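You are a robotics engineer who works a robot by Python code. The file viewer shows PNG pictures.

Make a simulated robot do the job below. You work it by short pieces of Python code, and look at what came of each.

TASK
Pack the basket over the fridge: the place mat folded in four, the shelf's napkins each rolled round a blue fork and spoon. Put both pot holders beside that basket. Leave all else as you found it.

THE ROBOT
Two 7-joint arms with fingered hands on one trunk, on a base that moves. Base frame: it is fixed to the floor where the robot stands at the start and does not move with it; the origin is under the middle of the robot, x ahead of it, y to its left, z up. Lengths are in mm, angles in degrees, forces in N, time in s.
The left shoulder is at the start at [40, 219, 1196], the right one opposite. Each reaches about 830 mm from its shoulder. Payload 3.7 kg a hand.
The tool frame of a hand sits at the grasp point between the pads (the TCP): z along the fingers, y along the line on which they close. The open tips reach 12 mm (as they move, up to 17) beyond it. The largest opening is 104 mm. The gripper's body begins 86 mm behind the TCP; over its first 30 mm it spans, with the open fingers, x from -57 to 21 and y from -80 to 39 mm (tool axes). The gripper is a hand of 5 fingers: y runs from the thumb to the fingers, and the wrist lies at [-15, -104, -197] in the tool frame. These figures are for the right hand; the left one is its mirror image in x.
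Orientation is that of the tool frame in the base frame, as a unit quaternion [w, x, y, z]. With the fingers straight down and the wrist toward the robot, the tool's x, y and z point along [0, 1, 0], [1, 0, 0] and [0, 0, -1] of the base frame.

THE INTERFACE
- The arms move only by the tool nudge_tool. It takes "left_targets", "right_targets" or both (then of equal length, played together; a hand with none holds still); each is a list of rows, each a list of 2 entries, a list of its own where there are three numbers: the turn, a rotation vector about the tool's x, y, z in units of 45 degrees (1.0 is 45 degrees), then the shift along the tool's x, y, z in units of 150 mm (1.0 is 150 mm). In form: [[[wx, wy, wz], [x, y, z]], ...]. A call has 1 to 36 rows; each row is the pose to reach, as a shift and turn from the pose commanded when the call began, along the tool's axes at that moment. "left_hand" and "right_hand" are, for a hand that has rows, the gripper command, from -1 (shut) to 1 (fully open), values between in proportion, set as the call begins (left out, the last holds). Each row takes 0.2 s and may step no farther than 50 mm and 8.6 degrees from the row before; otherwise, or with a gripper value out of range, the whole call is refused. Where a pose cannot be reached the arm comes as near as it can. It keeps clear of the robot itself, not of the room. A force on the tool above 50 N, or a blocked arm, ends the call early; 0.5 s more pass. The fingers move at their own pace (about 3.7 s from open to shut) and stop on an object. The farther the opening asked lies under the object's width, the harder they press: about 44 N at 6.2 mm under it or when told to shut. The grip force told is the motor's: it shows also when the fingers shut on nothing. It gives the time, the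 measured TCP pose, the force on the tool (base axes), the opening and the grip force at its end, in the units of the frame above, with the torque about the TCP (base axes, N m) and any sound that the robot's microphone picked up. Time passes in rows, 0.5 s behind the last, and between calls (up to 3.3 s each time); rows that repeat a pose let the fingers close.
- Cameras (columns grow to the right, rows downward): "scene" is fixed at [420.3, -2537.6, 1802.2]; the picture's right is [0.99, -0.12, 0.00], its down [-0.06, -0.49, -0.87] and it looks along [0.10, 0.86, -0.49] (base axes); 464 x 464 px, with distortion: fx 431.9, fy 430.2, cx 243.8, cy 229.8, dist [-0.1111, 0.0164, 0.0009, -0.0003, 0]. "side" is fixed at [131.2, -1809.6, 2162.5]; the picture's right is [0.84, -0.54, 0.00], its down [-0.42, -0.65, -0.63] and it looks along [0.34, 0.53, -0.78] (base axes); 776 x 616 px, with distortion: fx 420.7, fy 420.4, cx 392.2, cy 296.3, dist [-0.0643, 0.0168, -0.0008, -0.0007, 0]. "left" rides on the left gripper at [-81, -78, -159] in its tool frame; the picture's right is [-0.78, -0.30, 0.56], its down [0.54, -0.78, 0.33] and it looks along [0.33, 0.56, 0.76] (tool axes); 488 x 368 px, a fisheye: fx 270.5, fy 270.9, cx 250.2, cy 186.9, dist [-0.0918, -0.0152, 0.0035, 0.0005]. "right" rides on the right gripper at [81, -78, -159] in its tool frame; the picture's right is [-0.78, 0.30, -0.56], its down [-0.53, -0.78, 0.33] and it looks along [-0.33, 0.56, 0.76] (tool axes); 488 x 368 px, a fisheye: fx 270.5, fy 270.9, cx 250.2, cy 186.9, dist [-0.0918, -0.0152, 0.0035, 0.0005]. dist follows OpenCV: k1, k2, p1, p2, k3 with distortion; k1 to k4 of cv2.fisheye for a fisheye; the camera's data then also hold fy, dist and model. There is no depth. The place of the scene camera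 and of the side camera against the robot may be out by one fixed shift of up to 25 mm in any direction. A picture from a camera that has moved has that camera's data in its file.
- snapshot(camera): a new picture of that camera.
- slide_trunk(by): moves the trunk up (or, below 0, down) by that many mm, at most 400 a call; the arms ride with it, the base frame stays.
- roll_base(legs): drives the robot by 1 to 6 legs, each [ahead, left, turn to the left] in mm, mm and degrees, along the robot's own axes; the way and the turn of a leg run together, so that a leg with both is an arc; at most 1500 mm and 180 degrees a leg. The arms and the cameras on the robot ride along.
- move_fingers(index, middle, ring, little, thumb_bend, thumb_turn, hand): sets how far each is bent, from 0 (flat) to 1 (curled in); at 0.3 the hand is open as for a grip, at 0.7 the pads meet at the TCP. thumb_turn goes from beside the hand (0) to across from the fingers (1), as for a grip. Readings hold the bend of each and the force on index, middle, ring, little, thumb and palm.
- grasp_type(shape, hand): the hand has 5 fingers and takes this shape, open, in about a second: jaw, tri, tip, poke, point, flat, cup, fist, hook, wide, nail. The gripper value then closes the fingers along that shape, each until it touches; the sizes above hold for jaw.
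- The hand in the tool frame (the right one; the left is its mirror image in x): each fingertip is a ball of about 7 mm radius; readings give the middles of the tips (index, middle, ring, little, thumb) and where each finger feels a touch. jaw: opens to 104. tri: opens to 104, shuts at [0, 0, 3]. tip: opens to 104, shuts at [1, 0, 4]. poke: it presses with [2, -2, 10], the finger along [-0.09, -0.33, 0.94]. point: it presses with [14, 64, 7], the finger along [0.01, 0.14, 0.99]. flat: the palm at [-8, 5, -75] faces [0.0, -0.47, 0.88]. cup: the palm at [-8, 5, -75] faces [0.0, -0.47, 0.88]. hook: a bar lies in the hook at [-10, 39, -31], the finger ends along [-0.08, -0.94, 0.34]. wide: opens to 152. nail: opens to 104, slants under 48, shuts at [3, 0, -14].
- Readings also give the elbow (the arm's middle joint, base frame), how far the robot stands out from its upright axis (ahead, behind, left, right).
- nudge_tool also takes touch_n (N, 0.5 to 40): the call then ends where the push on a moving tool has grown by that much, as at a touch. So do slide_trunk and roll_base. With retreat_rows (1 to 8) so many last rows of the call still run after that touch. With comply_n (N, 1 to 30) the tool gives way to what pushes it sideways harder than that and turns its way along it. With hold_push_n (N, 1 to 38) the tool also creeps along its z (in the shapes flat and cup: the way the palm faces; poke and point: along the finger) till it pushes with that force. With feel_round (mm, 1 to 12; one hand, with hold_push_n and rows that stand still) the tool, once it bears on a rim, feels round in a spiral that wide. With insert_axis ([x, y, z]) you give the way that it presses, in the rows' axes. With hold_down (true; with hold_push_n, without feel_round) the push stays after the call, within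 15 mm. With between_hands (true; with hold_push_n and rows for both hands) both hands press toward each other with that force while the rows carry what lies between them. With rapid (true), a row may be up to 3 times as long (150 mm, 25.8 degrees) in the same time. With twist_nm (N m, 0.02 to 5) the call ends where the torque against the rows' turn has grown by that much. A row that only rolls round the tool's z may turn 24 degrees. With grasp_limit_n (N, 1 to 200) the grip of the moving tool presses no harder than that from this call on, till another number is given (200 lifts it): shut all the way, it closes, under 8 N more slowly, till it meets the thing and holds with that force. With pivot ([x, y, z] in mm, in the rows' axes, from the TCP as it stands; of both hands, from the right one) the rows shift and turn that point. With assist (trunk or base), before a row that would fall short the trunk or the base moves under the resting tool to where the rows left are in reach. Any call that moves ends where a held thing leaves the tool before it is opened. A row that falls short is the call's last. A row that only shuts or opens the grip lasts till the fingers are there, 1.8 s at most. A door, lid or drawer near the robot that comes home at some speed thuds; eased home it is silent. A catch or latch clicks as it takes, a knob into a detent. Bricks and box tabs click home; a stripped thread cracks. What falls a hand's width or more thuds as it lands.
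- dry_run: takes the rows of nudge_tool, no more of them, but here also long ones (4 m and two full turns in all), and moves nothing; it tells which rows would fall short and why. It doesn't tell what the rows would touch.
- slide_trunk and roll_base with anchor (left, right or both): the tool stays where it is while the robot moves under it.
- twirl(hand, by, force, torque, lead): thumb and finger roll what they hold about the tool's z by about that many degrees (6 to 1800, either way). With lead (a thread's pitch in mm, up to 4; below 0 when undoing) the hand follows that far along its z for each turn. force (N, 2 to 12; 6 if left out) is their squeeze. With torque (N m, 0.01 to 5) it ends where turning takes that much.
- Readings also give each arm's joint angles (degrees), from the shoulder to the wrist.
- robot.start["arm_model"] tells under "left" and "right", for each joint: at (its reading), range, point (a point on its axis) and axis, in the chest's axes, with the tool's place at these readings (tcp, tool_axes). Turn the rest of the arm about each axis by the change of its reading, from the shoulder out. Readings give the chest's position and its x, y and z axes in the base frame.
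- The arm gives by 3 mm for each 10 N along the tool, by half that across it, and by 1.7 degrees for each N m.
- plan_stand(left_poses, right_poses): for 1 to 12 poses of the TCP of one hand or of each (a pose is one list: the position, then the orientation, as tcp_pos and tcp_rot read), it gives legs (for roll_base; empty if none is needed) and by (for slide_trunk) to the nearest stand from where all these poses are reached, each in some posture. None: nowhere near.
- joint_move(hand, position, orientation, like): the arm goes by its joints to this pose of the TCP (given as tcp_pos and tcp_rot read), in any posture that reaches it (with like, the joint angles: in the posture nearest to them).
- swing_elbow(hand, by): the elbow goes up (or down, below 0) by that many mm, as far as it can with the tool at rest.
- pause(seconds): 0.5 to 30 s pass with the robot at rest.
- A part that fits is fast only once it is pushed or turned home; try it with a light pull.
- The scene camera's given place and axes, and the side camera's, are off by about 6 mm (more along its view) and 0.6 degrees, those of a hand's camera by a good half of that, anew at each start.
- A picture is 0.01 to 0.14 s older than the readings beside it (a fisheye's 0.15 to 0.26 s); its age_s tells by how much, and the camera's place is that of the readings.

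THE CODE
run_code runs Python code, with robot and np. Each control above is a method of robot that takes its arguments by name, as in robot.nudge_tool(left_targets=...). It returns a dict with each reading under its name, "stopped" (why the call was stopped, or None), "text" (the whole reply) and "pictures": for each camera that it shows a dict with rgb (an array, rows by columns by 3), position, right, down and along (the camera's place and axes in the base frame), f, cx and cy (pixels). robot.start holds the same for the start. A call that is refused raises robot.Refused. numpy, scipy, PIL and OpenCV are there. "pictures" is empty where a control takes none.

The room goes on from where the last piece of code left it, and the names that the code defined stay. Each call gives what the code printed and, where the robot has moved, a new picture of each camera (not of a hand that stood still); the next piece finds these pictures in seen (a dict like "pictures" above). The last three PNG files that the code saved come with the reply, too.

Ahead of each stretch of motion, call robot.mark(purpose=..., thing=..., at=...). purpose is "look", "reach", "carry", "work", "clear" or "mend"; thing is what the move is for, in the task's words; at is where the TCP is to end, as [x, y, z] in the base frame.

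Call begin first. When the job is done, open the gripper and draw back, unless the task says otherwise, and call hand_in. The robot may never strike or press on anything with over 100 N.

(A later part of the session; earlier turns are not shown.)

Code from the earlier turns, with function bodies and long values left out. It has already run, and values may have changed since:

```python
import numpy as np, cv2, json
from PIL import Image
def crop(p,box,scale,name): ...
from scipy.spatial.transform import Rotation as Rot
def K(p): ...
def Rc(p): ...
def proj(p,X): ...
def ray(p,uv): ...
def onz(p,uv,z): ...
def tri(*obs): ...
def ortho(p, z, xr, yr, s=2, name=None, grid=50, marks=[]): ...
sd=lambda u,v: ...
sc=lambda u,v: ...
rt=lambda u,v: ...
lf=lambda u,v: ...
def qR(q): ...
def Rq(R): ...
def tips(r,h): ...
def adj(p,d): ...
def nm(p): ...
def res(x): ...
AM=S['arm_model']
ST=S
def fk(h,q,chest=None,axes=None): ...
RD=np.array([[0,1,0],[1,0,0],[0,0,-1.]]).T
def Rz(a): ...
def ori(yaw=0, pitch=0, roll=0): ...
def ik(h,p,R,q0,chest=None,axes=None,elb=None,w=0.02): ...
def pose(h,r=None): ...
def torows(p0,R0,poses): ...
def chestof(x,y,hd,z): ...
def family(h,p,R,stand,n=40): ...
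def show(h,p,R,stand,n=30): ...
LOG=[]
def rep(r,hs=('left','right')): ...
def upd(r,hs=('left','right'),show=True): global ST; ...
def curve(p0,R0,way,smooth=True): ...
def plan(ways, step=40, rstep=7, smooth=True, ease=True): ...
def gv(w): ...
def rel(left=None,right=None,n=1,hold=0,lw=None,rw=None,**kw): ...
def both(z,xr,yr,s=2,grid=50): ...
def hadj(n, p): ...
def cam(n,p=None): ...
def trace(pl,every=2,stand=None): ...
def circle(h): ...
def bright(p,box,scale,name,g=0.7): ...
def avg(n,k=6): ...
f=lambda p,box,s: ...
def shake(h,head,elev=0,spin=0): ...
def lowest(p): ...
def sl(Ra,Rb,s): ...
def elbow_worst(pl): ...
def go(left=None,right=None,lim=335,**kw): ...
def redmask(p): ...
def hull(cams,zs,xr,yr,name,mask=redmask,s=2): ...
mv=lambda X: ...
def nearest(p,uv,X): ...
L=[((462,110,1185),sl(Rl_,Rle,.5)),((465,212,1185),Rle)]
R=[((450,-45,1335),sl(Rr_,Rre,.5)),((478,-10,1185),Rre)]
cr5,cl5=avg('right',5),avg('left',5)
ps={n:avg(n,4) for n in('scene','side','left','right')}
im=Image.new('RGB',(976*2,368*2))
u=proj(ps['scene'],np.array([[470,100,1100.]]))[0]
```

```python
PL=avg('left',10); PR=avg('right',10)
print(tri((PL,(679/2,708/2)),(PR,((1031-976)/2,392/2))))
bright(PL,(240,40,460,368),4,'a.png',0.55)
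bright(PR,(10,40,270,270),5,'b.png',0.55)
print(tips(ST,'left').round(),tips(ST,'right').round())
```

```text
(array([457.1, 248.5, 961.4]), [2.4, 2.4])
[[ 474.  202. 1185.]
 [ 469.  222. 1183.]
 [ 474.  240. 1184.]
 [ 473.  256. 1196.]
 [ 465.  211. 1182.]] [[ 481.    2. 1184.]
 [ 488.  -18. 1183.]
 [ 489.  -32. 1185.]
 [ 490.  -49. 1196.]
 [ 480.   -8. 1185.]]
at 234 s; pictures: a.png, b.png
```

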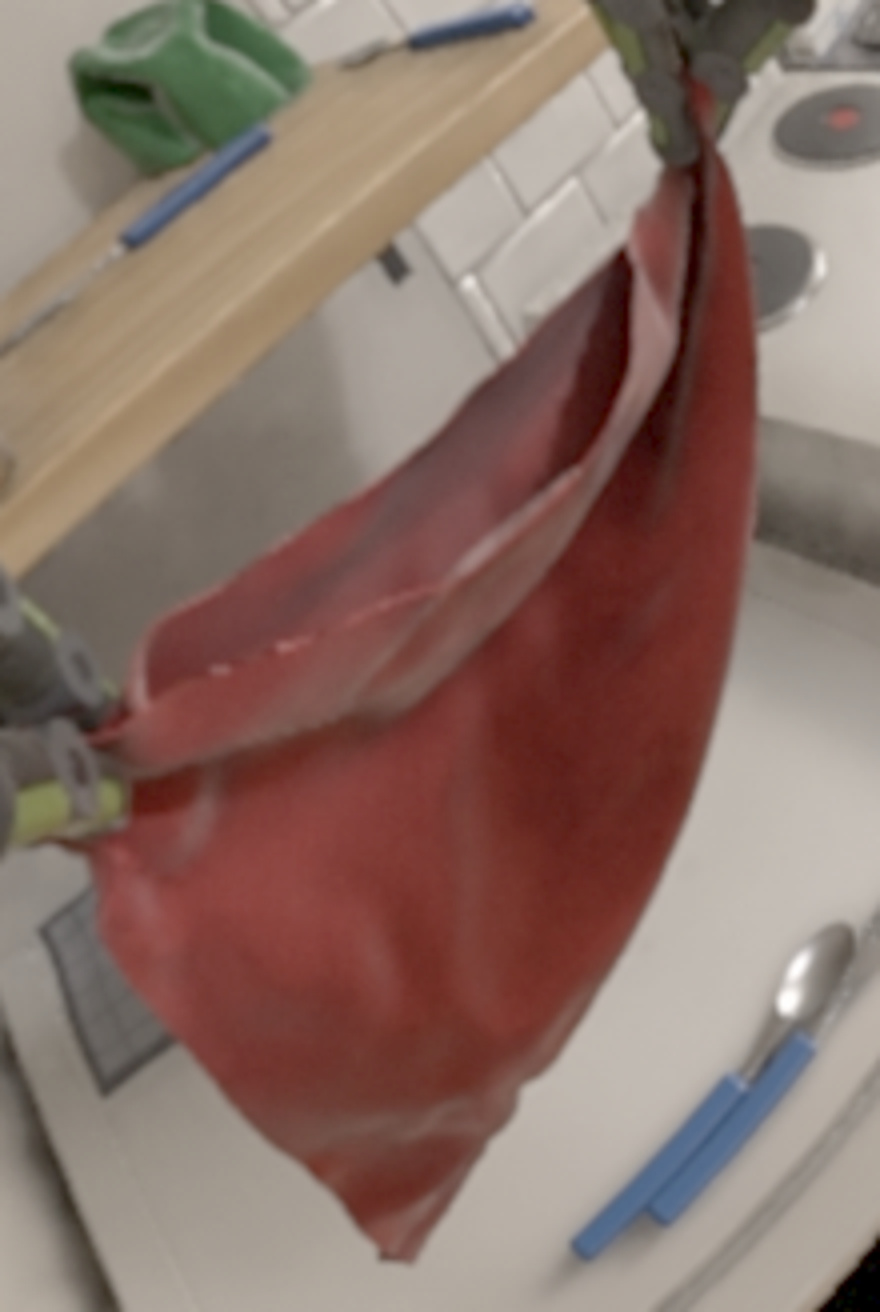

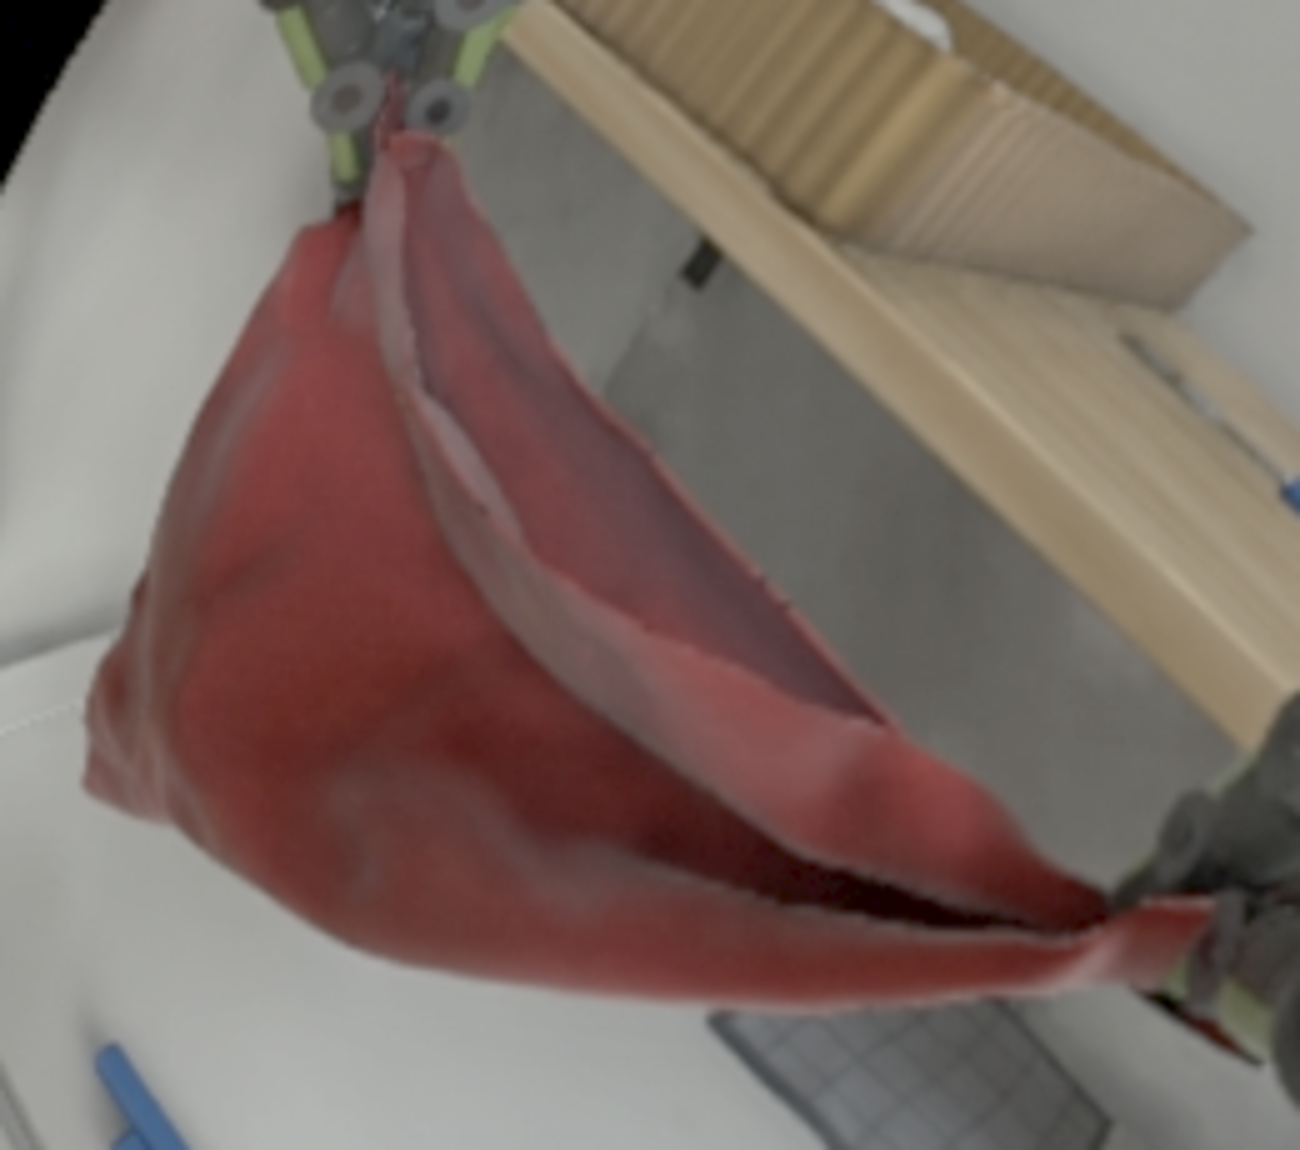

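```python
def ypr(R):
    e=Rot.from_matrix(R@RD.T).as_euler('ZXY',degrees=True); return np.round([e[0],-e[2],e[1]])
for r in LOG[-14:]:
    if 'left_tcp_pos' not in r: continue
    s='%5.1f '%r['time_s']
    for h in('left','right'):
        p,R=pose(h,r); s+=' %s %s z%s y%s w%.0f g%.0f q%s|'%(h[0],p.round(),R[:,2].round(2),R[:,1].round(2),r[h+'_width'],r[h+'_grasp_force'],np.round(r[h+'_joint angles']).astype(int))
    print(s, r['chest position'])
print(AM['left']['range'],AM['right']['range'])
```

```text
179.6  l [ 470.  205. 1400.] z[ 0.7 -0.2 -0.7] y[ 0.7 -0.2  0.7] w59 g0 q[ 74  34   3 111  53 -98  10]| r [ 475.  -24. 1396.] z[ 0.6  0.4 -0.6] y[0.5 0.4 0.8] w0 g44 q[ 122   31  -84  109 -133   50 -107]| [-22.8, -79.2, 1225.4]
181.7  l [ 470.  205. 1400.] z[ 0.7 -0.2 -0.7] y[ 0.7 -0.2  0.7] w59 g0 q[ 74  34   3 111  53 -98  10]| r [ 475.  -24. 1396.] z[ 0.6  0.4 -0.6] y[0.5 0.4 0.8] w0 g44 q[ 122   31  -84  109 -133   50 -107]| [-22.8, -79.2, 1225.4]
182.9  l [ 441.  209. 1384.] z[ 0.6 -0.2 -0.8] y[ 0.7 -0.2  0.7] w59 g0 q[  74   42    0  116   59 -100   17]| r [ 475.  -25. 1396.] z[ 0.6  0.4 -0.6] y[0.5 0.4 0.8] w0 g44 q[ 122   31  -84  109 -133   50 -107]| [-23.3, -79.5, 1224.8]
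184.9  l [ 441.  209. 1384.] z[ 0.6 -0.2 -0.8] y[ 0.7 -0.2  0.7] w59 g0 q[  74   42    0  116   59 -100   17]| r [ 475.  -24. 1396.] z[ 0.6  0.4 -0.6] y[0.5 0.4 0.8] w0 g44 q[ 122   31  -84  109 -133   50 -107]| [-23.3, -79.3, 1224.8]
187.0  l [ 441.  129. 1384.] z[ 0.6 -0.2 -0.8] y[ 0.7 -0.2  0.7] w59 g0 q[  74   42    0  116   59 -100   17]| r [ 475. -104. 1396.] z[ 0.6  0.4 -0.6] y[0.5 0.4 0.8] w0 g44 q[ 122   31  -83  109 -133   50 -107]| [-23.7, -157.6, 1224.8]
189.0  l [ 441.  134. 1384.] z[ 0.6 -0.2 -0.8] y[ 0.7 -0.2  0.7] w59 g0 q[  74   42    0  116   59 -100   17]| r [ 475.  -99. 1396.] z[ 0.6  0.4 -0.6] y[0.5 0.4 0.8] w0 g44 q[ 122   31  -84  109 -133   50 -107]| [-23.3, -153.7, 1224.7]
195.0  l [ 464.  115. 1184.] z[ 0.3 -0.9  0. ] y[ 0.9  0.3 -0. ] w50 g0 q[ 23  11  34 118  70 -81  54]| r [ 445.  -46. 1430.] z[ 0.5  0.6 -0.6] y[0.4 0.5 0.8] w0 g44 q[ 123   26  -81  101 -117   36 -122]| [-23.6, -154.0, 1225.0]
197.0  l [ 465.  115. 1185.] z[ 0.3 -0.9  0. ] y[ 0.9  0.3 -0. ] w50 g0 q[ 23  12  34 118  70 -81  54]| r [ 444.  -45. 1430.] z[ 0.5  0.6 -0.6] y[0.4 0.5 0.8] w0 g44 q[ 123   26  -81  101 -117   36 -121]| [-23.5, -154.0, 1225.0]
205.5  l [ 471.   47. 1191.] z[-0.3 -1.   0. ] y[ 1.  -0.3 -0. ] w36 g0 q[ 38  15  22  92  91 -95  42]| r [ 432.  -62. 1425.] z[-0.1  0.8 -0.7] y[-0.1  0.6  0.8] w0 g44 q[ 138   15 -128   67 -135  -61  -86]| [-22.5, -153.9, 1224.7]
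207.6  l [ 471.   47. 1191.] z[-0.3 -1.   0. ] y[ 1.  -0.3 -0. ] w36 g0 q[ 38  15  22  92  91 -95  42]| r [ 431.  -62. 1425.] z[-0.1  0.8 -0.7] y[-0.1  0.6  0.8] w0 g44 q[ 138   15 -128   67 -135  -61  -86]| [-22.5, -153.9, 1224.7]
210.2  l [ 456.  -34. 1197.] z[-0.3 -1.  -0. ] y[ 1.  -0.3  0. ] w36 g0 q[ 33  13  11 103  89 -83  48]| r [ 431.  -62. 1425.] z[-0.1  0.8 -0.7] y[-0.1  0.6  0.8] w0 g44 q[ 138   15 -128   67 -135  -61  -86]| [-22.7, -154.1, 1224.9]
211.0  l [ 450.  -39. 1188.] z[-0.3 -1.  -0. ] y[ 1.  -0.3  0. ] w36 g0 q[ 31  12  11 105  89 -83  48]| r [ 431.  -62. 1425.] z[-0.1  0.8 -0.7] y[-0.1  0.6  0.8] w0 g44 q[ 138   15 -128   67 -135  -61  -86]| [-22.8, -154.2, 1224.9]
213.8  l [ 450.  -39. 1188.] z[-0.3 -1.  -0. ] y[ 1.  -0.3  0. ] w0 g44 q[ 31  12  11 105  89 -83  48]| r [ 432.  -62. 1425.] z[-0.1  0.8 -0.7] y[-0.1  0.6  0.8] w0 g44 q[ 138   15 -128   67 -135  -61  -86]| [-22.7, -154.2, 1224.9]
222.3  l [ 465.  213. 1185.] z[ 0.5 -0.2 -0.8] y[ 0.8 -0.3  0.5] w0 g44 q[ 30  45  21 117  65 -84  -3]| r [ 478.   -8. 1185.] z[ 0.5  0.2 -0.8] y[0.8 0.4 0.5] w0 g44 q[ 125    4 -111  105 -138   57  -75]| [-23.4, -152.3, 1225.1]
[[-66.0, 170.0], [-23.0, 147.0], [-147.0, 147.0], [2.0, 144.0], [-164.0, 164.0], [-115.0, 115.0], [-172.0, 172.0]] [[-66.0, 170.0], [-23.0, 147.0], [-147.0, 147.0], [2.0, 144.0], [-164.0, 164.0], [-115.0, 115.0], [-172.0, 172.0]]
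at 234 s; pictures: none, as the robot has not moved
```

```python
r0=[r for r in LOG if abs(r.get('time_s',0)-213.8)<0.06][-1]
pR0,RR0=pose('right',r0); pL0,RL0=pose('left',r0)
pl_,Rl_=pose('left'); pr_,Rr_=pose('right')
L=[];Rr=[]
for s in(0.33,0.66,1):
    pr=pr_+(pR0-pr_)*s
    d0=pl_-pr_; d1=np.array([31,72,-220.])
    d=d0+(d1-d0)*s; d*= (222+11*s)/np.linalg.norm(d)
    L.append((pr+d,sl(Rl_,RL0,s))); Rr.append((pr,sl(Rr_,RR0,s)))
pl=go(left=L,right=Rr,dry=True); trace(pl,3); print(elbow_worst(pl))
```

```text
15 rows: every row is in reach
l [ 465.  212. 1184.] [ 30.  45.  21. 115.  67. -84.  -2.] 0.0 E [ 141.  296. 1045.] W [ 290.  293. 1298.]
l [ 464.  192. 1178.] [ 35.  43.  20. 105.  76. -89.   5.] 0.0 E [ 160.  287. 1048.] W [ 320.  320. 1291.]
l [ 465.  155. 1173.] [ 37.  38.  19.  99.  83. -92.  14.] 0.0 E [ 176.  267. 1039.] W [ 353.  324. 1266.]
l [ 467.   99. 1169.] [ 36.  30.  17.  97.  88. -91.  26.] 0.0 E [ 190.  232. 1018.] W [ 384.  298. 1227.]
l [ 464.   41. 1188.] [ 36.  22.  15.  96.  92. -89.  39.] 0.0 E [ 201.  191. 1000.] W [ 407.  257. 1199.]
l [ 462.   10. 1206.] [ 36.  17.  14.  98.  94. -86.  46.] 0.0 E [206. 166. 992.] W [ 414.  227. 1191.]
r [ 476.  -10. 1194.] [ 125.    7. -111.  106. -138.   54.  -77.] 0.0 E [ 277. -389. 1403.] W [ 311. -115. 1303.]
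r [ 466.  -22. 1245.] [ 127.   18. -109.  108. -140.   34.  -85.] 0.0 E [ 263. -450. 1408.] W [ 333. -173. 1342.]
r [ 456.  -33. 1297.] [ 134.   23. -116.  103. -135.    7.  -92.] 0.0 E [ 235. -479. 1428.] W [ 365. -221. 1379.]
r [ 446.  -45. 1348.] [ 139.   23. -123.   92. -139.  -22.  -88.] 0.0 E [ 219. -479. 1444.] W [ 407. -254. 1415.]
r [ 436.  -56. 1399.] [ 136.   20. -122.   77. -143.  -46.  -84.] 0.0 E [ 231. -465. 1439.] W [ 452. -273. 1453.]
r [ 432.  -62. 1425.] [ 134.   18. -121.   67. -144.  -59.  -82.] 0.0 E [ 242. -450. 1433.] W [ 475. -276. 1473.]
300.92112904048156
at 238 s; pictures: scene, side
```

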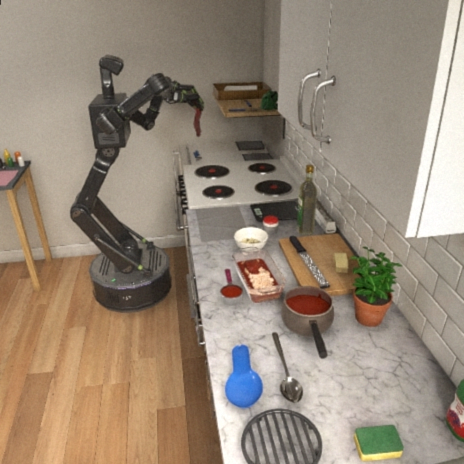

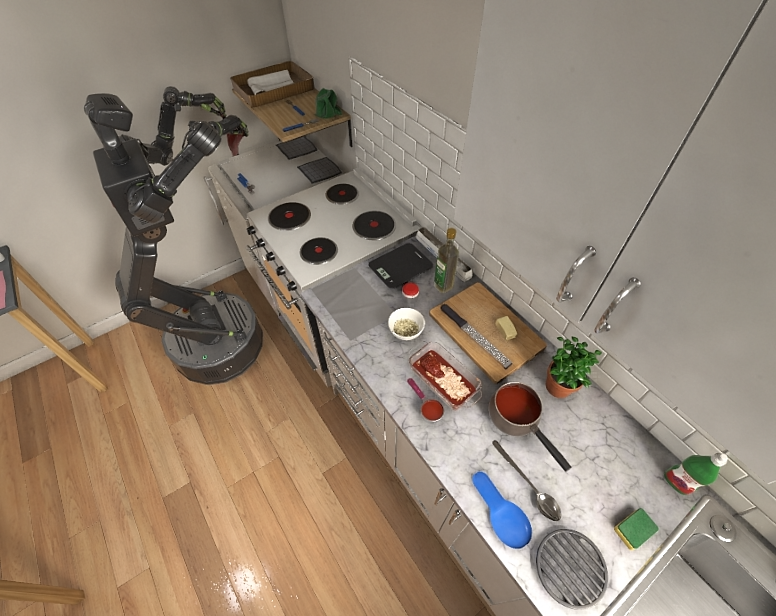

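```python
robot.mark(purpose='mend',thing='red napkin',at=[462,10,1205])
go(left=L,right=Rr)
rel(left=(4,14,-6),n=2,hold=5,lw=34)
PL=avg('left',6); PR=avg('right',6)
bright(PL,(100,0,488,368),3,'a.png',0.6); bright(PR,(0,0,400,368),3,'b.png',0.6)
```

```text
t 241.4 stopped: None
  left [ 461.4    8.9 1205.7] ypr [-15.5   0.  -89.7] F [0.0, 0.9, 0.2] w 0.0 g 43.7 ff [0.0, 0.0, 0.0, 0.0, 0.1, 0.0] 
      q [ 36.  18.  14.  98.  94. -86.  47.] elb [203.9, 167.0, 992.8]
  right [ 432.5  -62.5 1425.5] ypr [97.5 49.7  0.4] F [0.0, -0.4, -0.1] w 0.0 g 43.7 ff [0.0, 0.1, 0.1, 0.0, 0.0, 0.0] 
      q [ 136.   16. -124.   67. -140.  -60.  -83.] elb [236.8, -447.9, 1440.1]
  base [-30.5, -155.7, 0.2] chest z 1225.3 ["left joints allow a turn about the tool's z of: [110.0, -120.0]", "right joints allow a turn about the tool's z of: [90.0, -40.0]", 'stops so far: 1']
t 242.8 stopped: None
  left [ 465.7   22.8 1199.3] ypr [-15.4  -0.  -89.7] F [-0.2, 1.0, 0.5] w 34.4 g 0.2 ff [0.0, 0.0, 0.1, 0.1, 0.1, 0.1] 
      q [ 36.  19.  15.  96.  95. -87.  45.] elb [203.0, 173.2, 995.0]
  base [-30.5, -155.7, 0.2] chest z 1225.3 ["left joints allow a turn about the tool's z of: [110.0, -110.0]", 'stops so far: 1']
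at 243 s; pictures: scene, right, left, side, a.png, b.png
```

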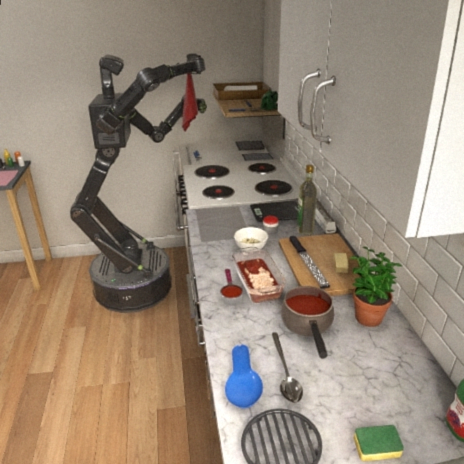

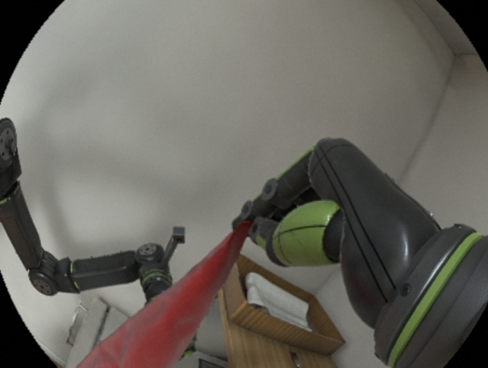

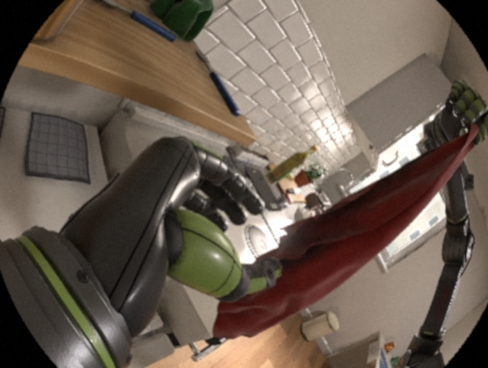

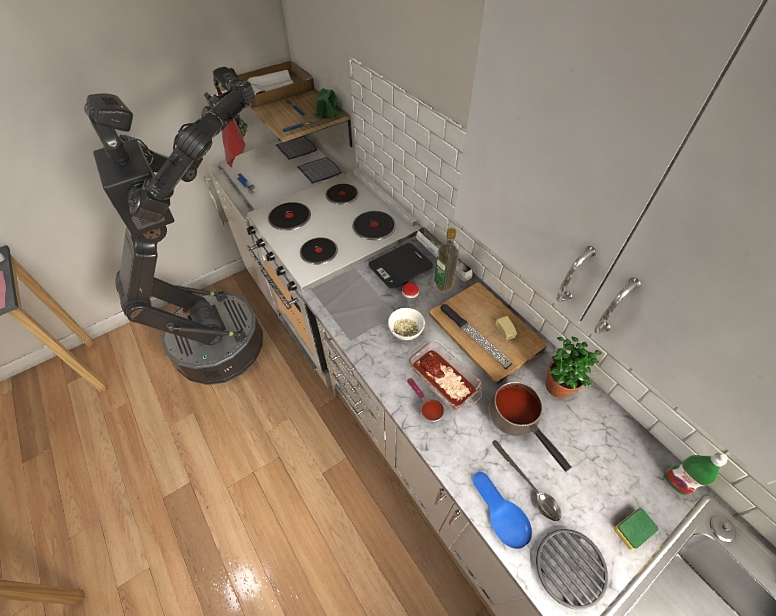

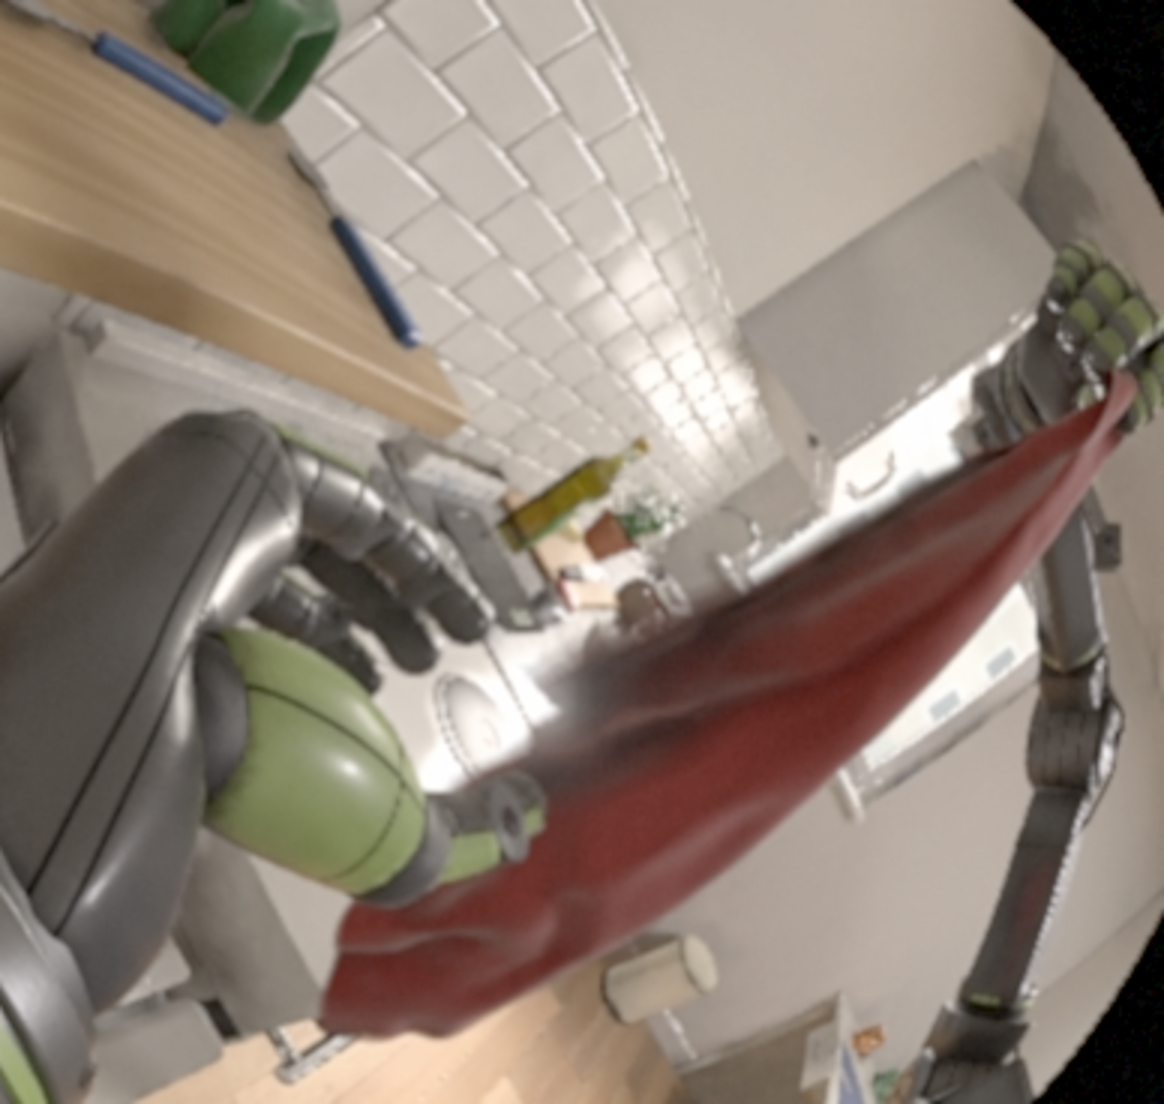

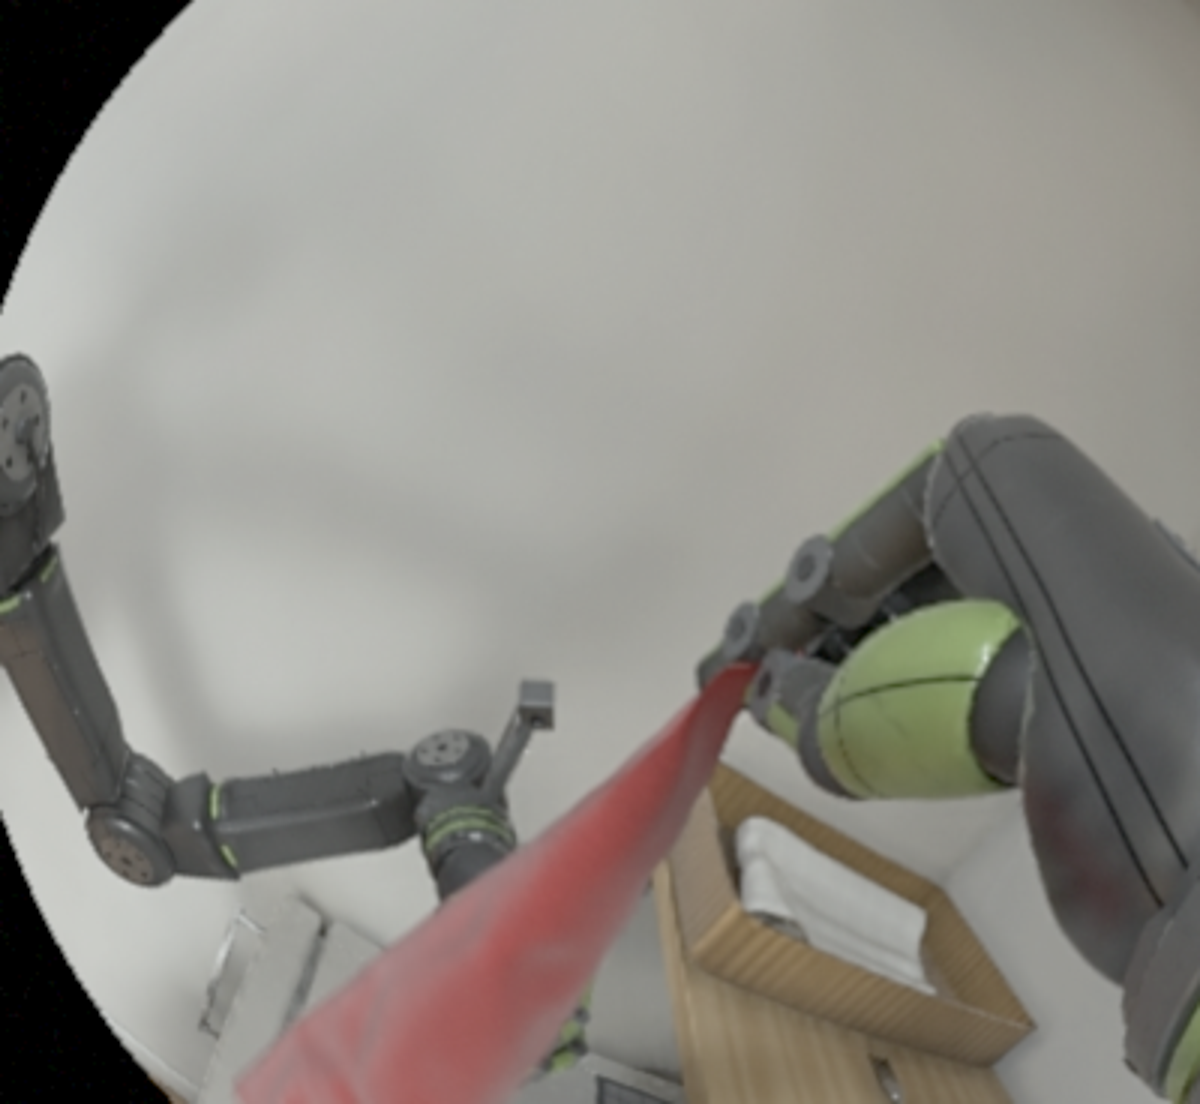

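```python
PL=avg('left',10); PR=avg('right',6); PS=avg('side',8); PC=avg('scene',8)
bright(PL,(190,150,410,350),6,'a.png',0.5)
u=proj(PS,np.array([[440,-50,1220.]]))[0]
bS=(int(u[0]-40),int(u[1]-50),int(u[0]+40),int(u[1]+50)); bright(PS,bS,9,'b.png')
u=proj(PC,np.array([[440,-50,1220.]]))[0]
bC=(int(u[0]-30),int(u[1]-45),int(u[0]+30),int(u[1]+45)); bright(PC,bC,10,'c.png'); print(bS,bC,PL['position'])
```

```text
(192, 82, 272, 182) (161, 59, 221, 149) [ 431.9  196.4 1281.3]
at 245 s; pictures: a.png, b.png, c.png
```

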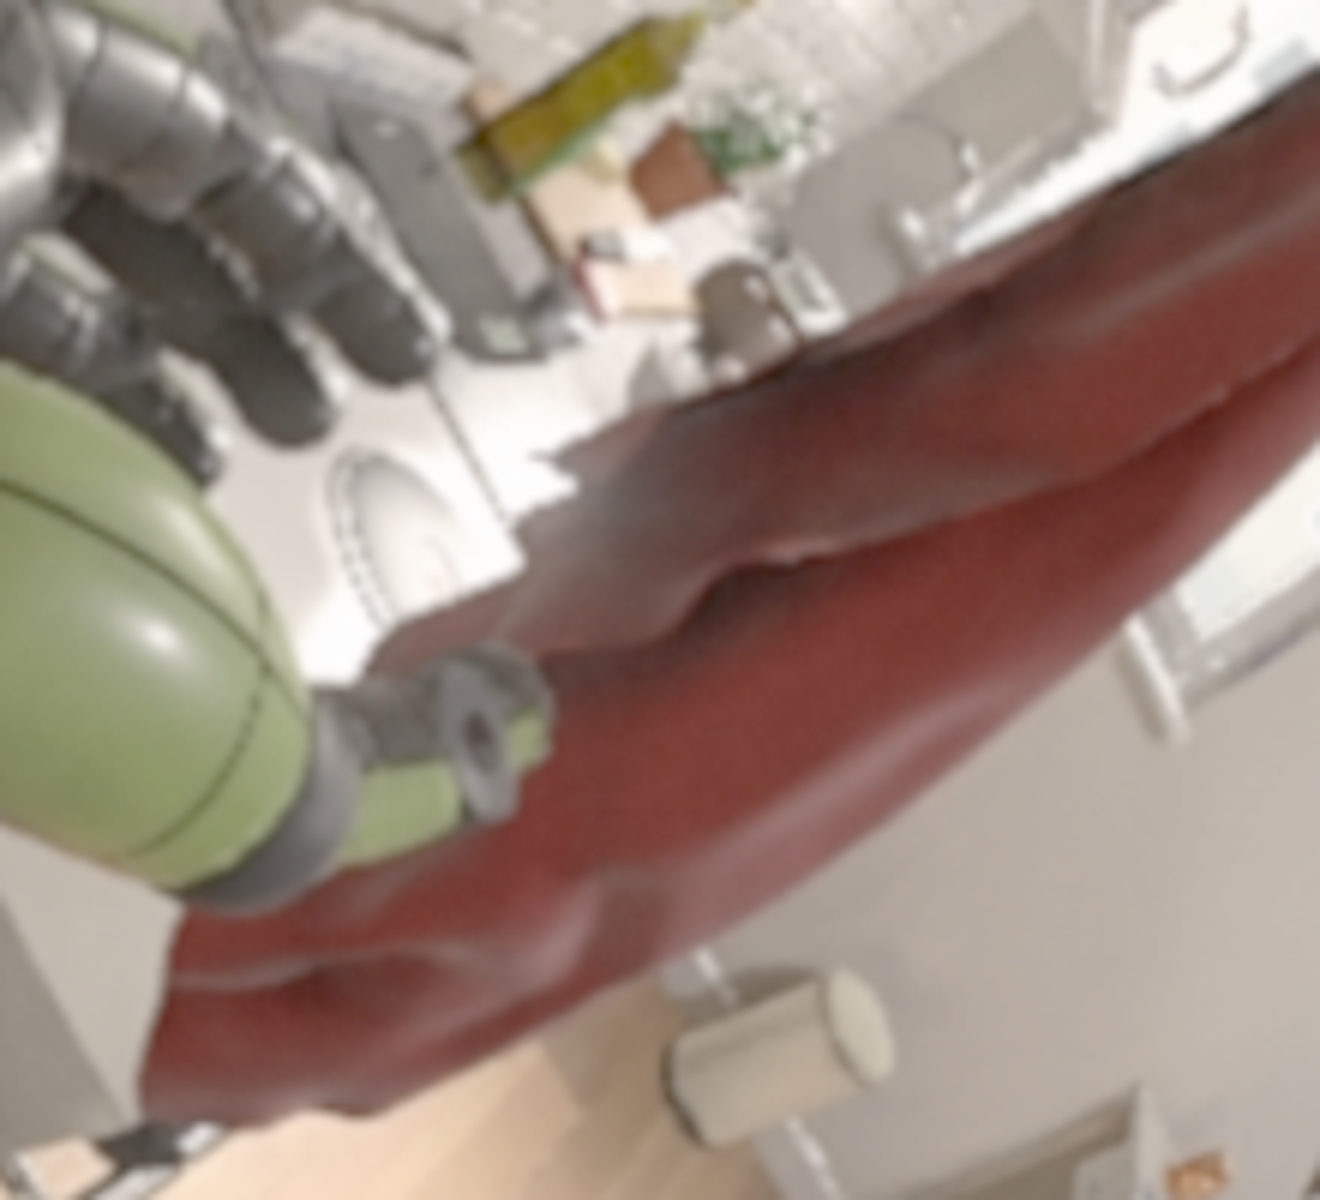

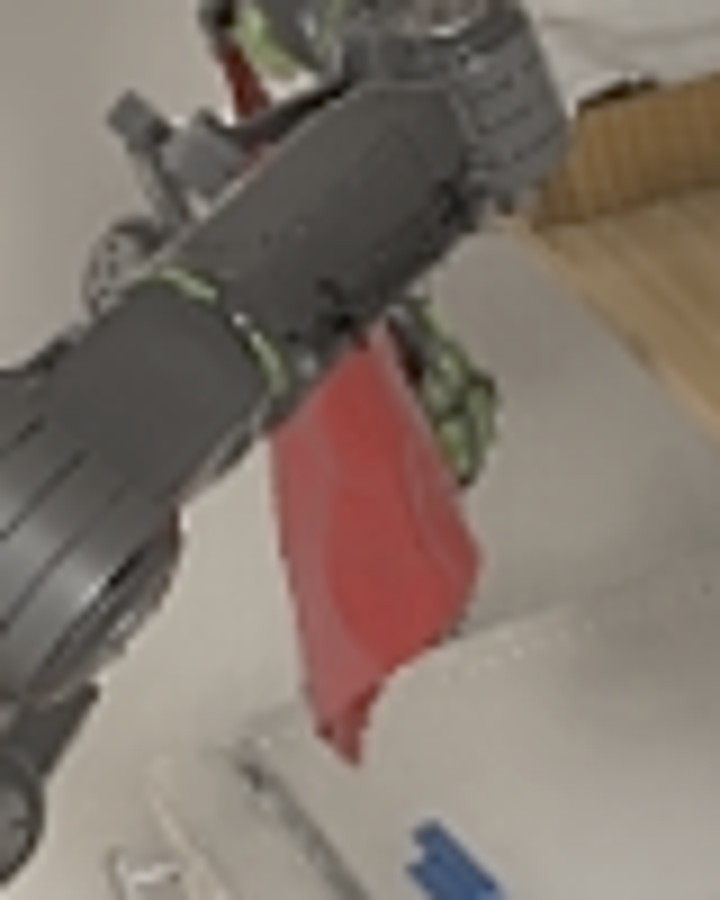

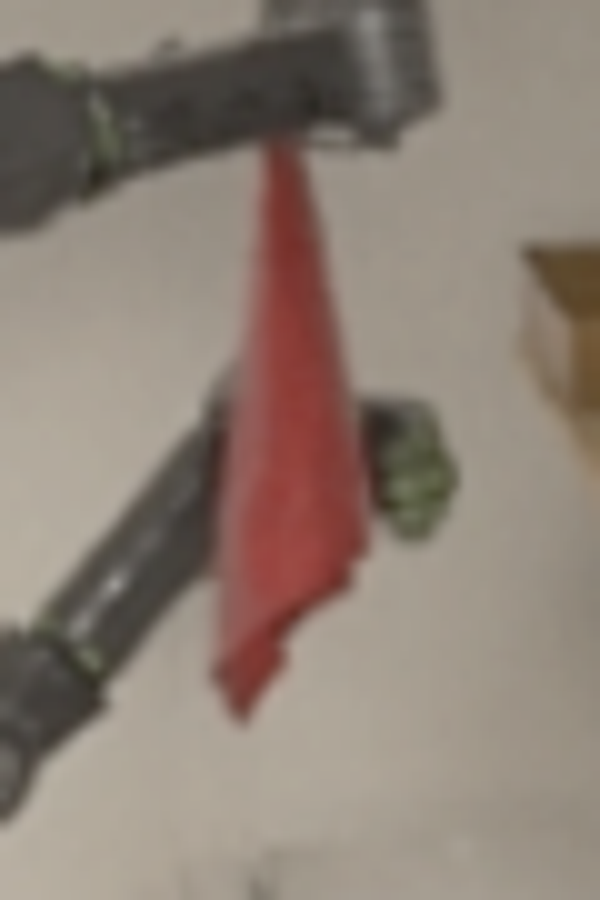

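```python
fl=f(PL,(190,150),6); O=pose('right')[0]
def along(obs,ys):
    p,uv=obs; r=ray(p,uv)[0]
    for y in ys:
        X=p['position']+r*(y-p['position'][1])/r[1]; print('   ',X.round(),round(np.linalg.norm(X-O)), 'scene',((proj(PC,X[None])[0]-bC[:2]+.5)*10).round(),'side',((proj(PS,X[None])[0]-bS[:2]+.5)*9).round(),'right',proj(PR,X[None])[0].round())
for nm,uv in(('c1',(533,457)),('c2',(515,525)),('c2b',(525,570)),('e',(370,660)),('pleat',(790,555)),('P',(145,1100))):
    print(nm); along(fl(*uv),(0,-20,-40,-60,-80,-100))
fc=f(PC,bC,10); fs=f(PS,bS,9)
print(tri(fc(368,555),fs(482,565)),tri(fc(242,725),fs(356,767)),tri(fc(352,590),fs(465,625)))
```

```text
c1
    [ 466.    0. 1212.] 225 scene [359. 451.] side [391. 416.] right [166. 351.]
    [ 470.  -20. 1205.] 228 scene [366. 471.] side [416. 445.] right [165. 364.]
    [ 473.  -40. 1198.] 232 scene [374. 491.] side [440. 474.] right [164. 377.]
    [ 477.  -60. 1191.] 239 scene [382. 511.] side [465. 503.] right [163. 389.]
    [ 480.  -80. 1184.] 247 scene [390. 531.] side [489. 533.] right [163. 402.]
    [ 484. -100. 1177.] 257 scene [398. 552.] side [514. 563.] right [163. 414.]
c2
    [ 460.    0. 1205.] 230 scene [348. 463.] side [382. 432.] right [160. 351.]
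    [ 463.  -20. 1198.] 234 scene [354. 484.] side [405. 463.] right [158. 363.]
    [ 465.  -40. 1190.] 239 scene [361. 505.] side [429. 494.] right [156. 376.]
    [ 468.  -60. 1182.] 246 scene [368. 526.] side [452. 525.] right [155. 389.]
    [ 471.  -80. 1175.] 254 scene [374. 548.] side [476. 556.] right [154. 401.]
    [ 474. -100. 1167.] 265 scene [381. 570.] side [500. 587.] right [153. 413.]
c2b
    [ 454.    0. 1204.] 231 scene [338. 466.] side [371. 439.] right [155. 349.]
    [ 456.  -20. 1196.] 235 scene [343. 487.] side [393. 470.] right [153. 362.]
    [ 458.  -40. 1188.] 240 scene [349. 509.] side [416. 502.] right [151. 374.]
    [ 461.  -60. 1180.] 247 scene [354. 530.] side [438. 533.] right [149. 387.]
    [ 463.  -80. 1172.] 256 scene [360. 552.] side [461. 565.] right [147. 399.]
    [ 465. -100. 1164.] 266 scene [366. 575.] side [483. 598.] right [145. 411.]
e
    [ 453.    0. 1177.] 257 scene [339. 510.] side [385. 488.] right [148. 357.]
    [ 456.  -20. 1167.] 263 scene [345. 536.] side [408. 524.] right [145. 369.]
    [ 458.  -40. 1156.] 271 scene [350. 563.] side [432. 561.] right [142. 382.]
    [ 460.  -60. 1146.] 281 scene [356. 589.] side [455. 597.] right [140. 393.]
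    [ 462.  -80. 1135.] 292 scene [362. 616.] side [479. 634.] right [138. 405.]
    [ 464. -100. 1125.] 305 scene [367. 643.] side [503. 671.] right [136. 415.]
pleat
    [ 439.    0. 1236.] 200 scene [309. 412.] side [322. 386.] right [154. 332.]
    [ 439.  -20. 1231.] 199 scene [311. 427.] side [339. 412.] right [151. 344.]
    [ 440.  -40. 1227.] 200 scene [313. 443.] side [357. 439.] right [148. 356.]
    [ 441.  -60. 1222.] 204 scene [316. 459.] side [374. 466.] right [145. 369.]
    [ 441.  -80. 1217.] 209 scene [318. 475.] side [392. 493.] right [142. 382.]
    [ 442. -100. 1213.] 216 scene [320. 492.] side [410. 520.] right [139. 394.]
P
    [ 404.    0. 1104.] 329 scene [262. 637.] side [331. 651.] right [105. 359.]
    [ 401.  -20. 1086.] 344 scene [259. 676.] side [348. 703.] right [ 99. 369.]
    [ 399.  -40. 1067.] 360 scene [257. 715.] side [366. 755.] right [ 93. 379.]
    [ 396.  -60. 1049.] 378 scene [254. 755.] side [383. 807.] right [ 88. 387.]
    [ 393.  -80. 1031.] 397 scene [251. 795.] side [401. 859.] right [ 84. 395.]
    [ 390. -100. 1013.] 416 scene [248. 836.] side [418. 910.] right [ 80. 402.]
(array([ 469.1,  -91.1, 1174.1]), [2.0, 2.0]) (array([ 391.1,  -41.4, 1062.6]), [1.2, 1.2]) (array([ 455.2,  -99.3, 1154.2]), [2.3, 2.3])
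at 245 s; pictures: none, as the robot has not moved
```

```python
PL1=PL
Rl=shake('left',-100,15)
L=[(np.array([462,55,1090.]),Rl)]
pl=go(left=L,dry=True); trace(pl,3); print(elbow_worst(pl))
```

```text
4 rows: every row is in reach
l [ 465.   28. 1181.] [ 32.  18.  16.  95.  96. -86.  42.] 0.0 E [192. 167. 982.] W [ 413.  245. 1158.]
l [ 462.   55. 1090.] [ 20.  11.  25.  88. 101. -84.  29.] 0.0 E [139. 132. 941.] W [ 392.  257. 1024.]
169.5567707401735
at 245 s; pictures: scene, side
```

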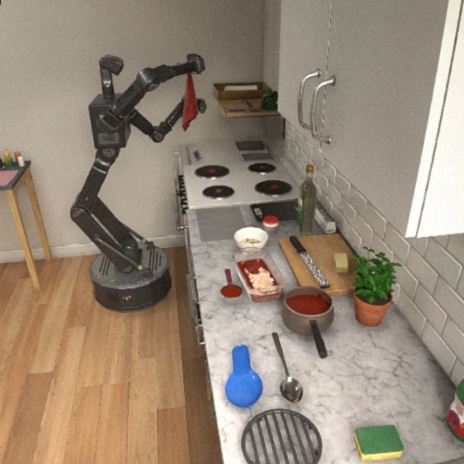

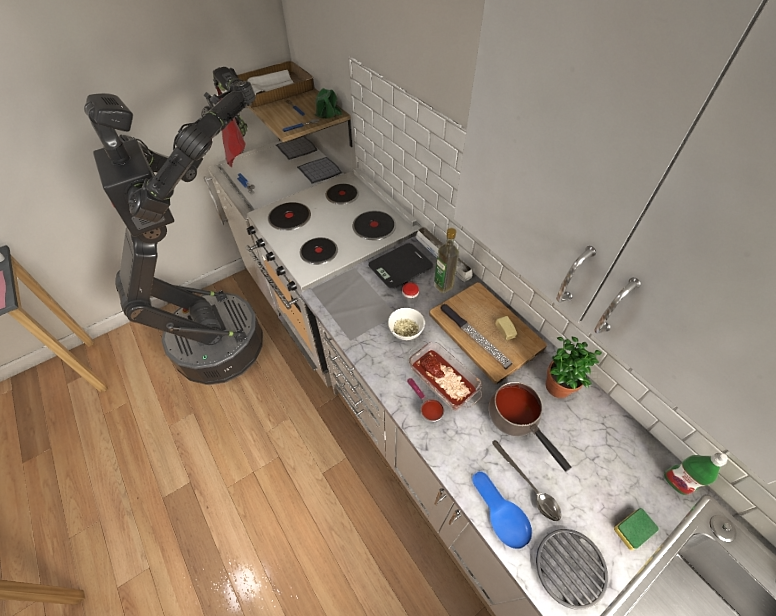

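```python
Rl=shake('left',-102,18)
L=[(np.array([475,45,1060.]),Rl)]
robot.mark(purpose='reach',thing='red napkin side corner',at=[475,45,1060])
go(left=L,hold=1)
PL=avg('left',10); print(PL['position'])
bright(PL,(180,60,488,330),4.5,'a.png',0.5)
```

```text
t 247.6 stopped: None
  left [ 475.3   45.  1060.4] ypr [ -12.     0.3 -108.2] F [-0.1, 1.2, 0.4] w 34.4 g 0.0 ff [0.1, 0.1, 0.0, 0.0, 0.0, 0.0] 
      q [ 20.  13.  18.  79. 109. -81.  21.] elb [136.9, 142.0, 942.9]
  base [-30.5, -155.7, 0.2] chest z 1224.6 ["left joints allow a turn about the tool's z of: [80.0, -110.0]", 'stops so far: 1']
[ 435.1  233.7 1087.6]
at 248 s; pictures: scene, left, side, a.png
```

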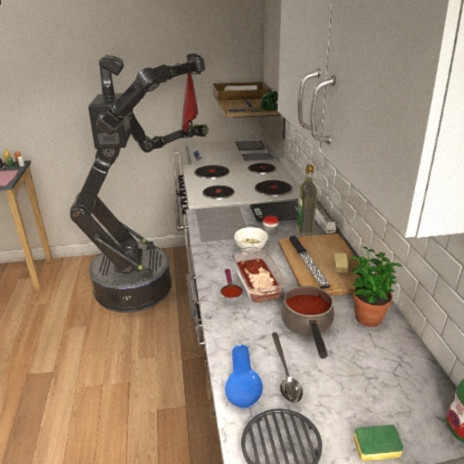

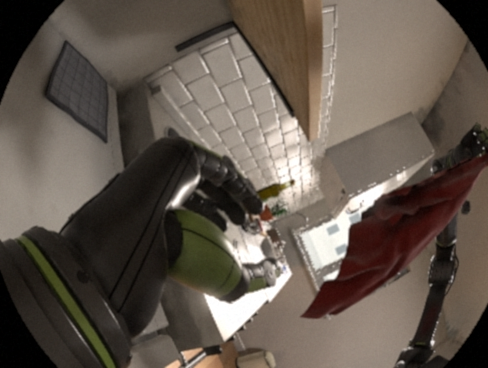

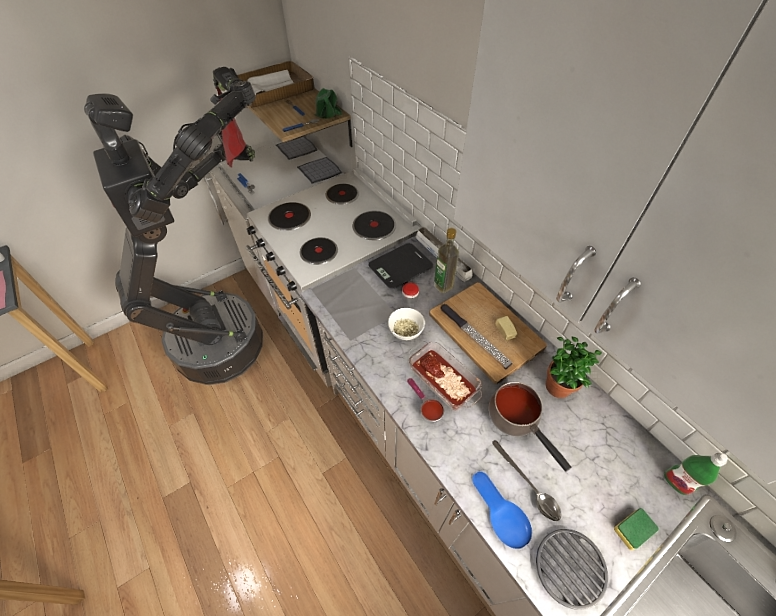

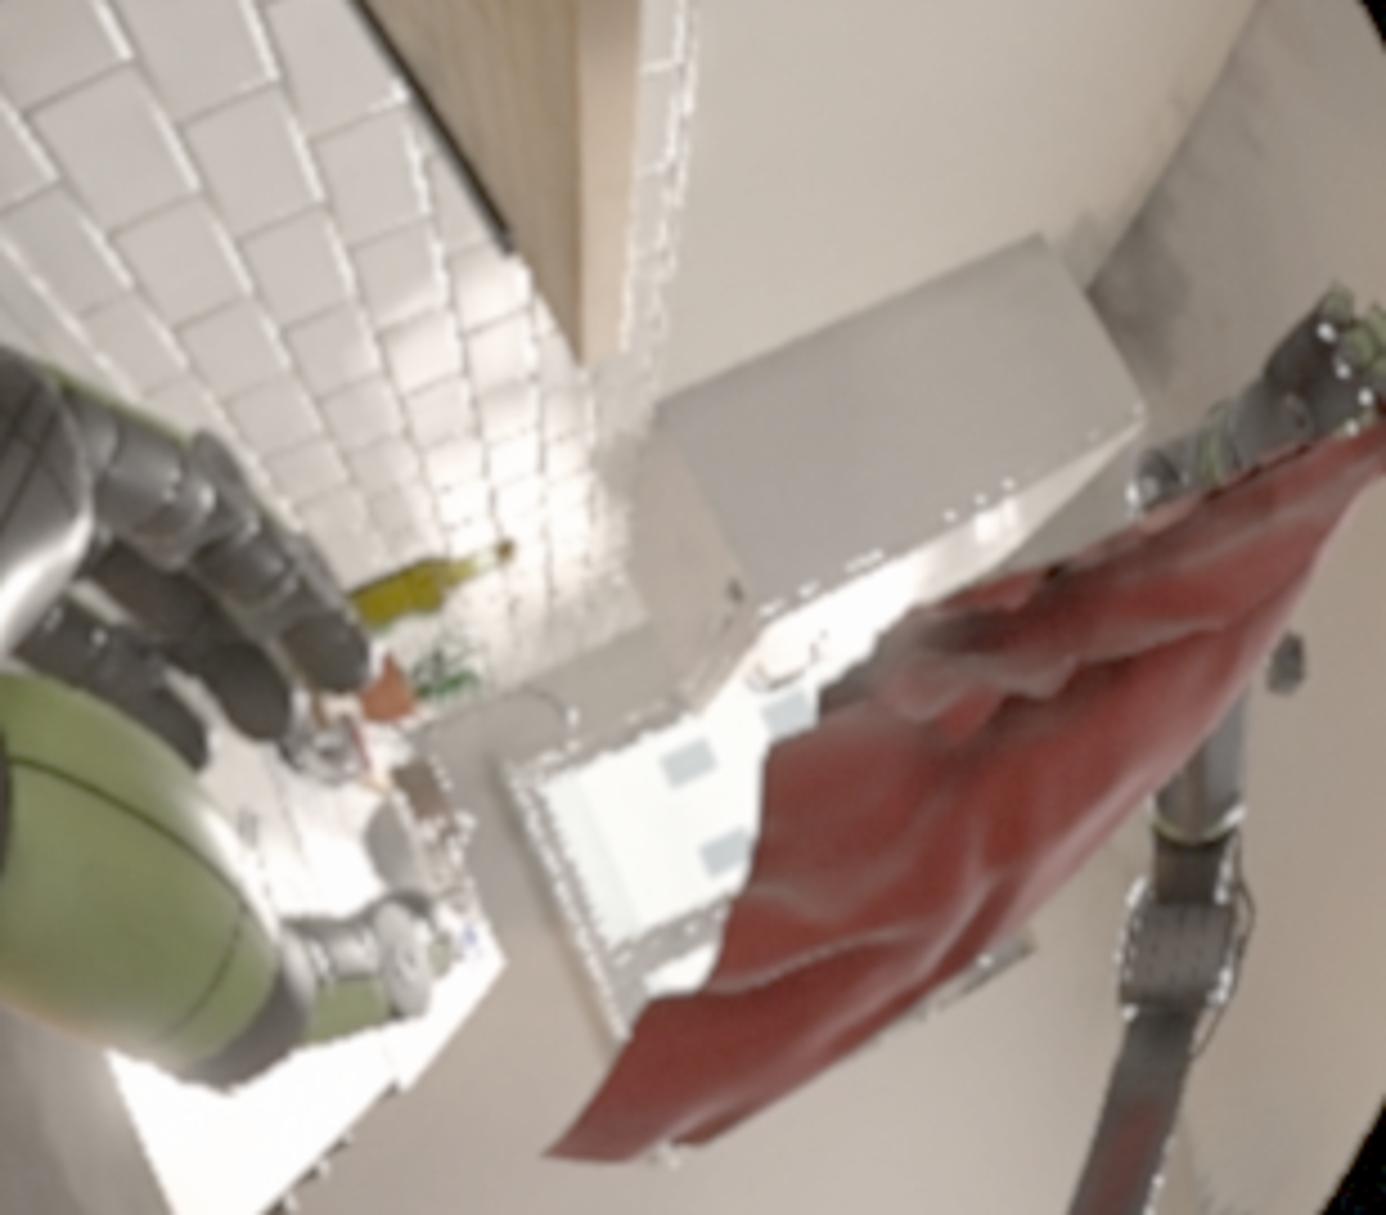

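```python
def vplane(p,c,head,ur,zr,s=3,g=0.5):
    # upright picture on the vertical plane through c, seen along the heading
    rt=np.array([np.sin(np.radians(head)),-np.cos(np.radians(head)),0])
    us=np.arange(ur[0],ur[1],1/s); zs=np.arange(zr[1],zr[0],-1/s); U,Z=np.meshgrid(us,zs)
    X=np.array([c[0],c[1],0])+U.reshape(-1,1)*rt+Z.reshape(-1,1)*np.array([0,0,1.]); uv=proj(p,X)
    im=cv2.remap(p['rgb'],uv[:,0].reshape(U.shape).astype(np.float32),uv[:,1].reshape(U.shape).astype(np.float32),cv2.INTER_CUBIC)
    im=(255*(im/255.)**g).astype(np.uint8)
    back=lambda u,v:(p,tuple(proj(p,(np.array([c[0],c[1],0])+(ur[0]+u/s)*rt+np.array([0,0,zr[1]-v/s]))[None])[0]))
    return im,back
PL2=avg('left',24)
i1,b1=vplane(PL1,(435,-40),-90,(-90,90),(1030,1440),3); i2,b2=vplane(PL2,(435,-40),-90,(-90,90),(1030,1440),3)
def enh(im):
    g=im.astype(np.float32); bl=cv2.GaussianBlur(g,(0,0),12); return np.clip(bl+(g-bl)*2.2,0,255).astype(np.uint8)
Image.fromarray(np.hstack([enh(i1),enh(i2)])).save('a.png')
```

```text
at 248 s; pictures: a.png
```

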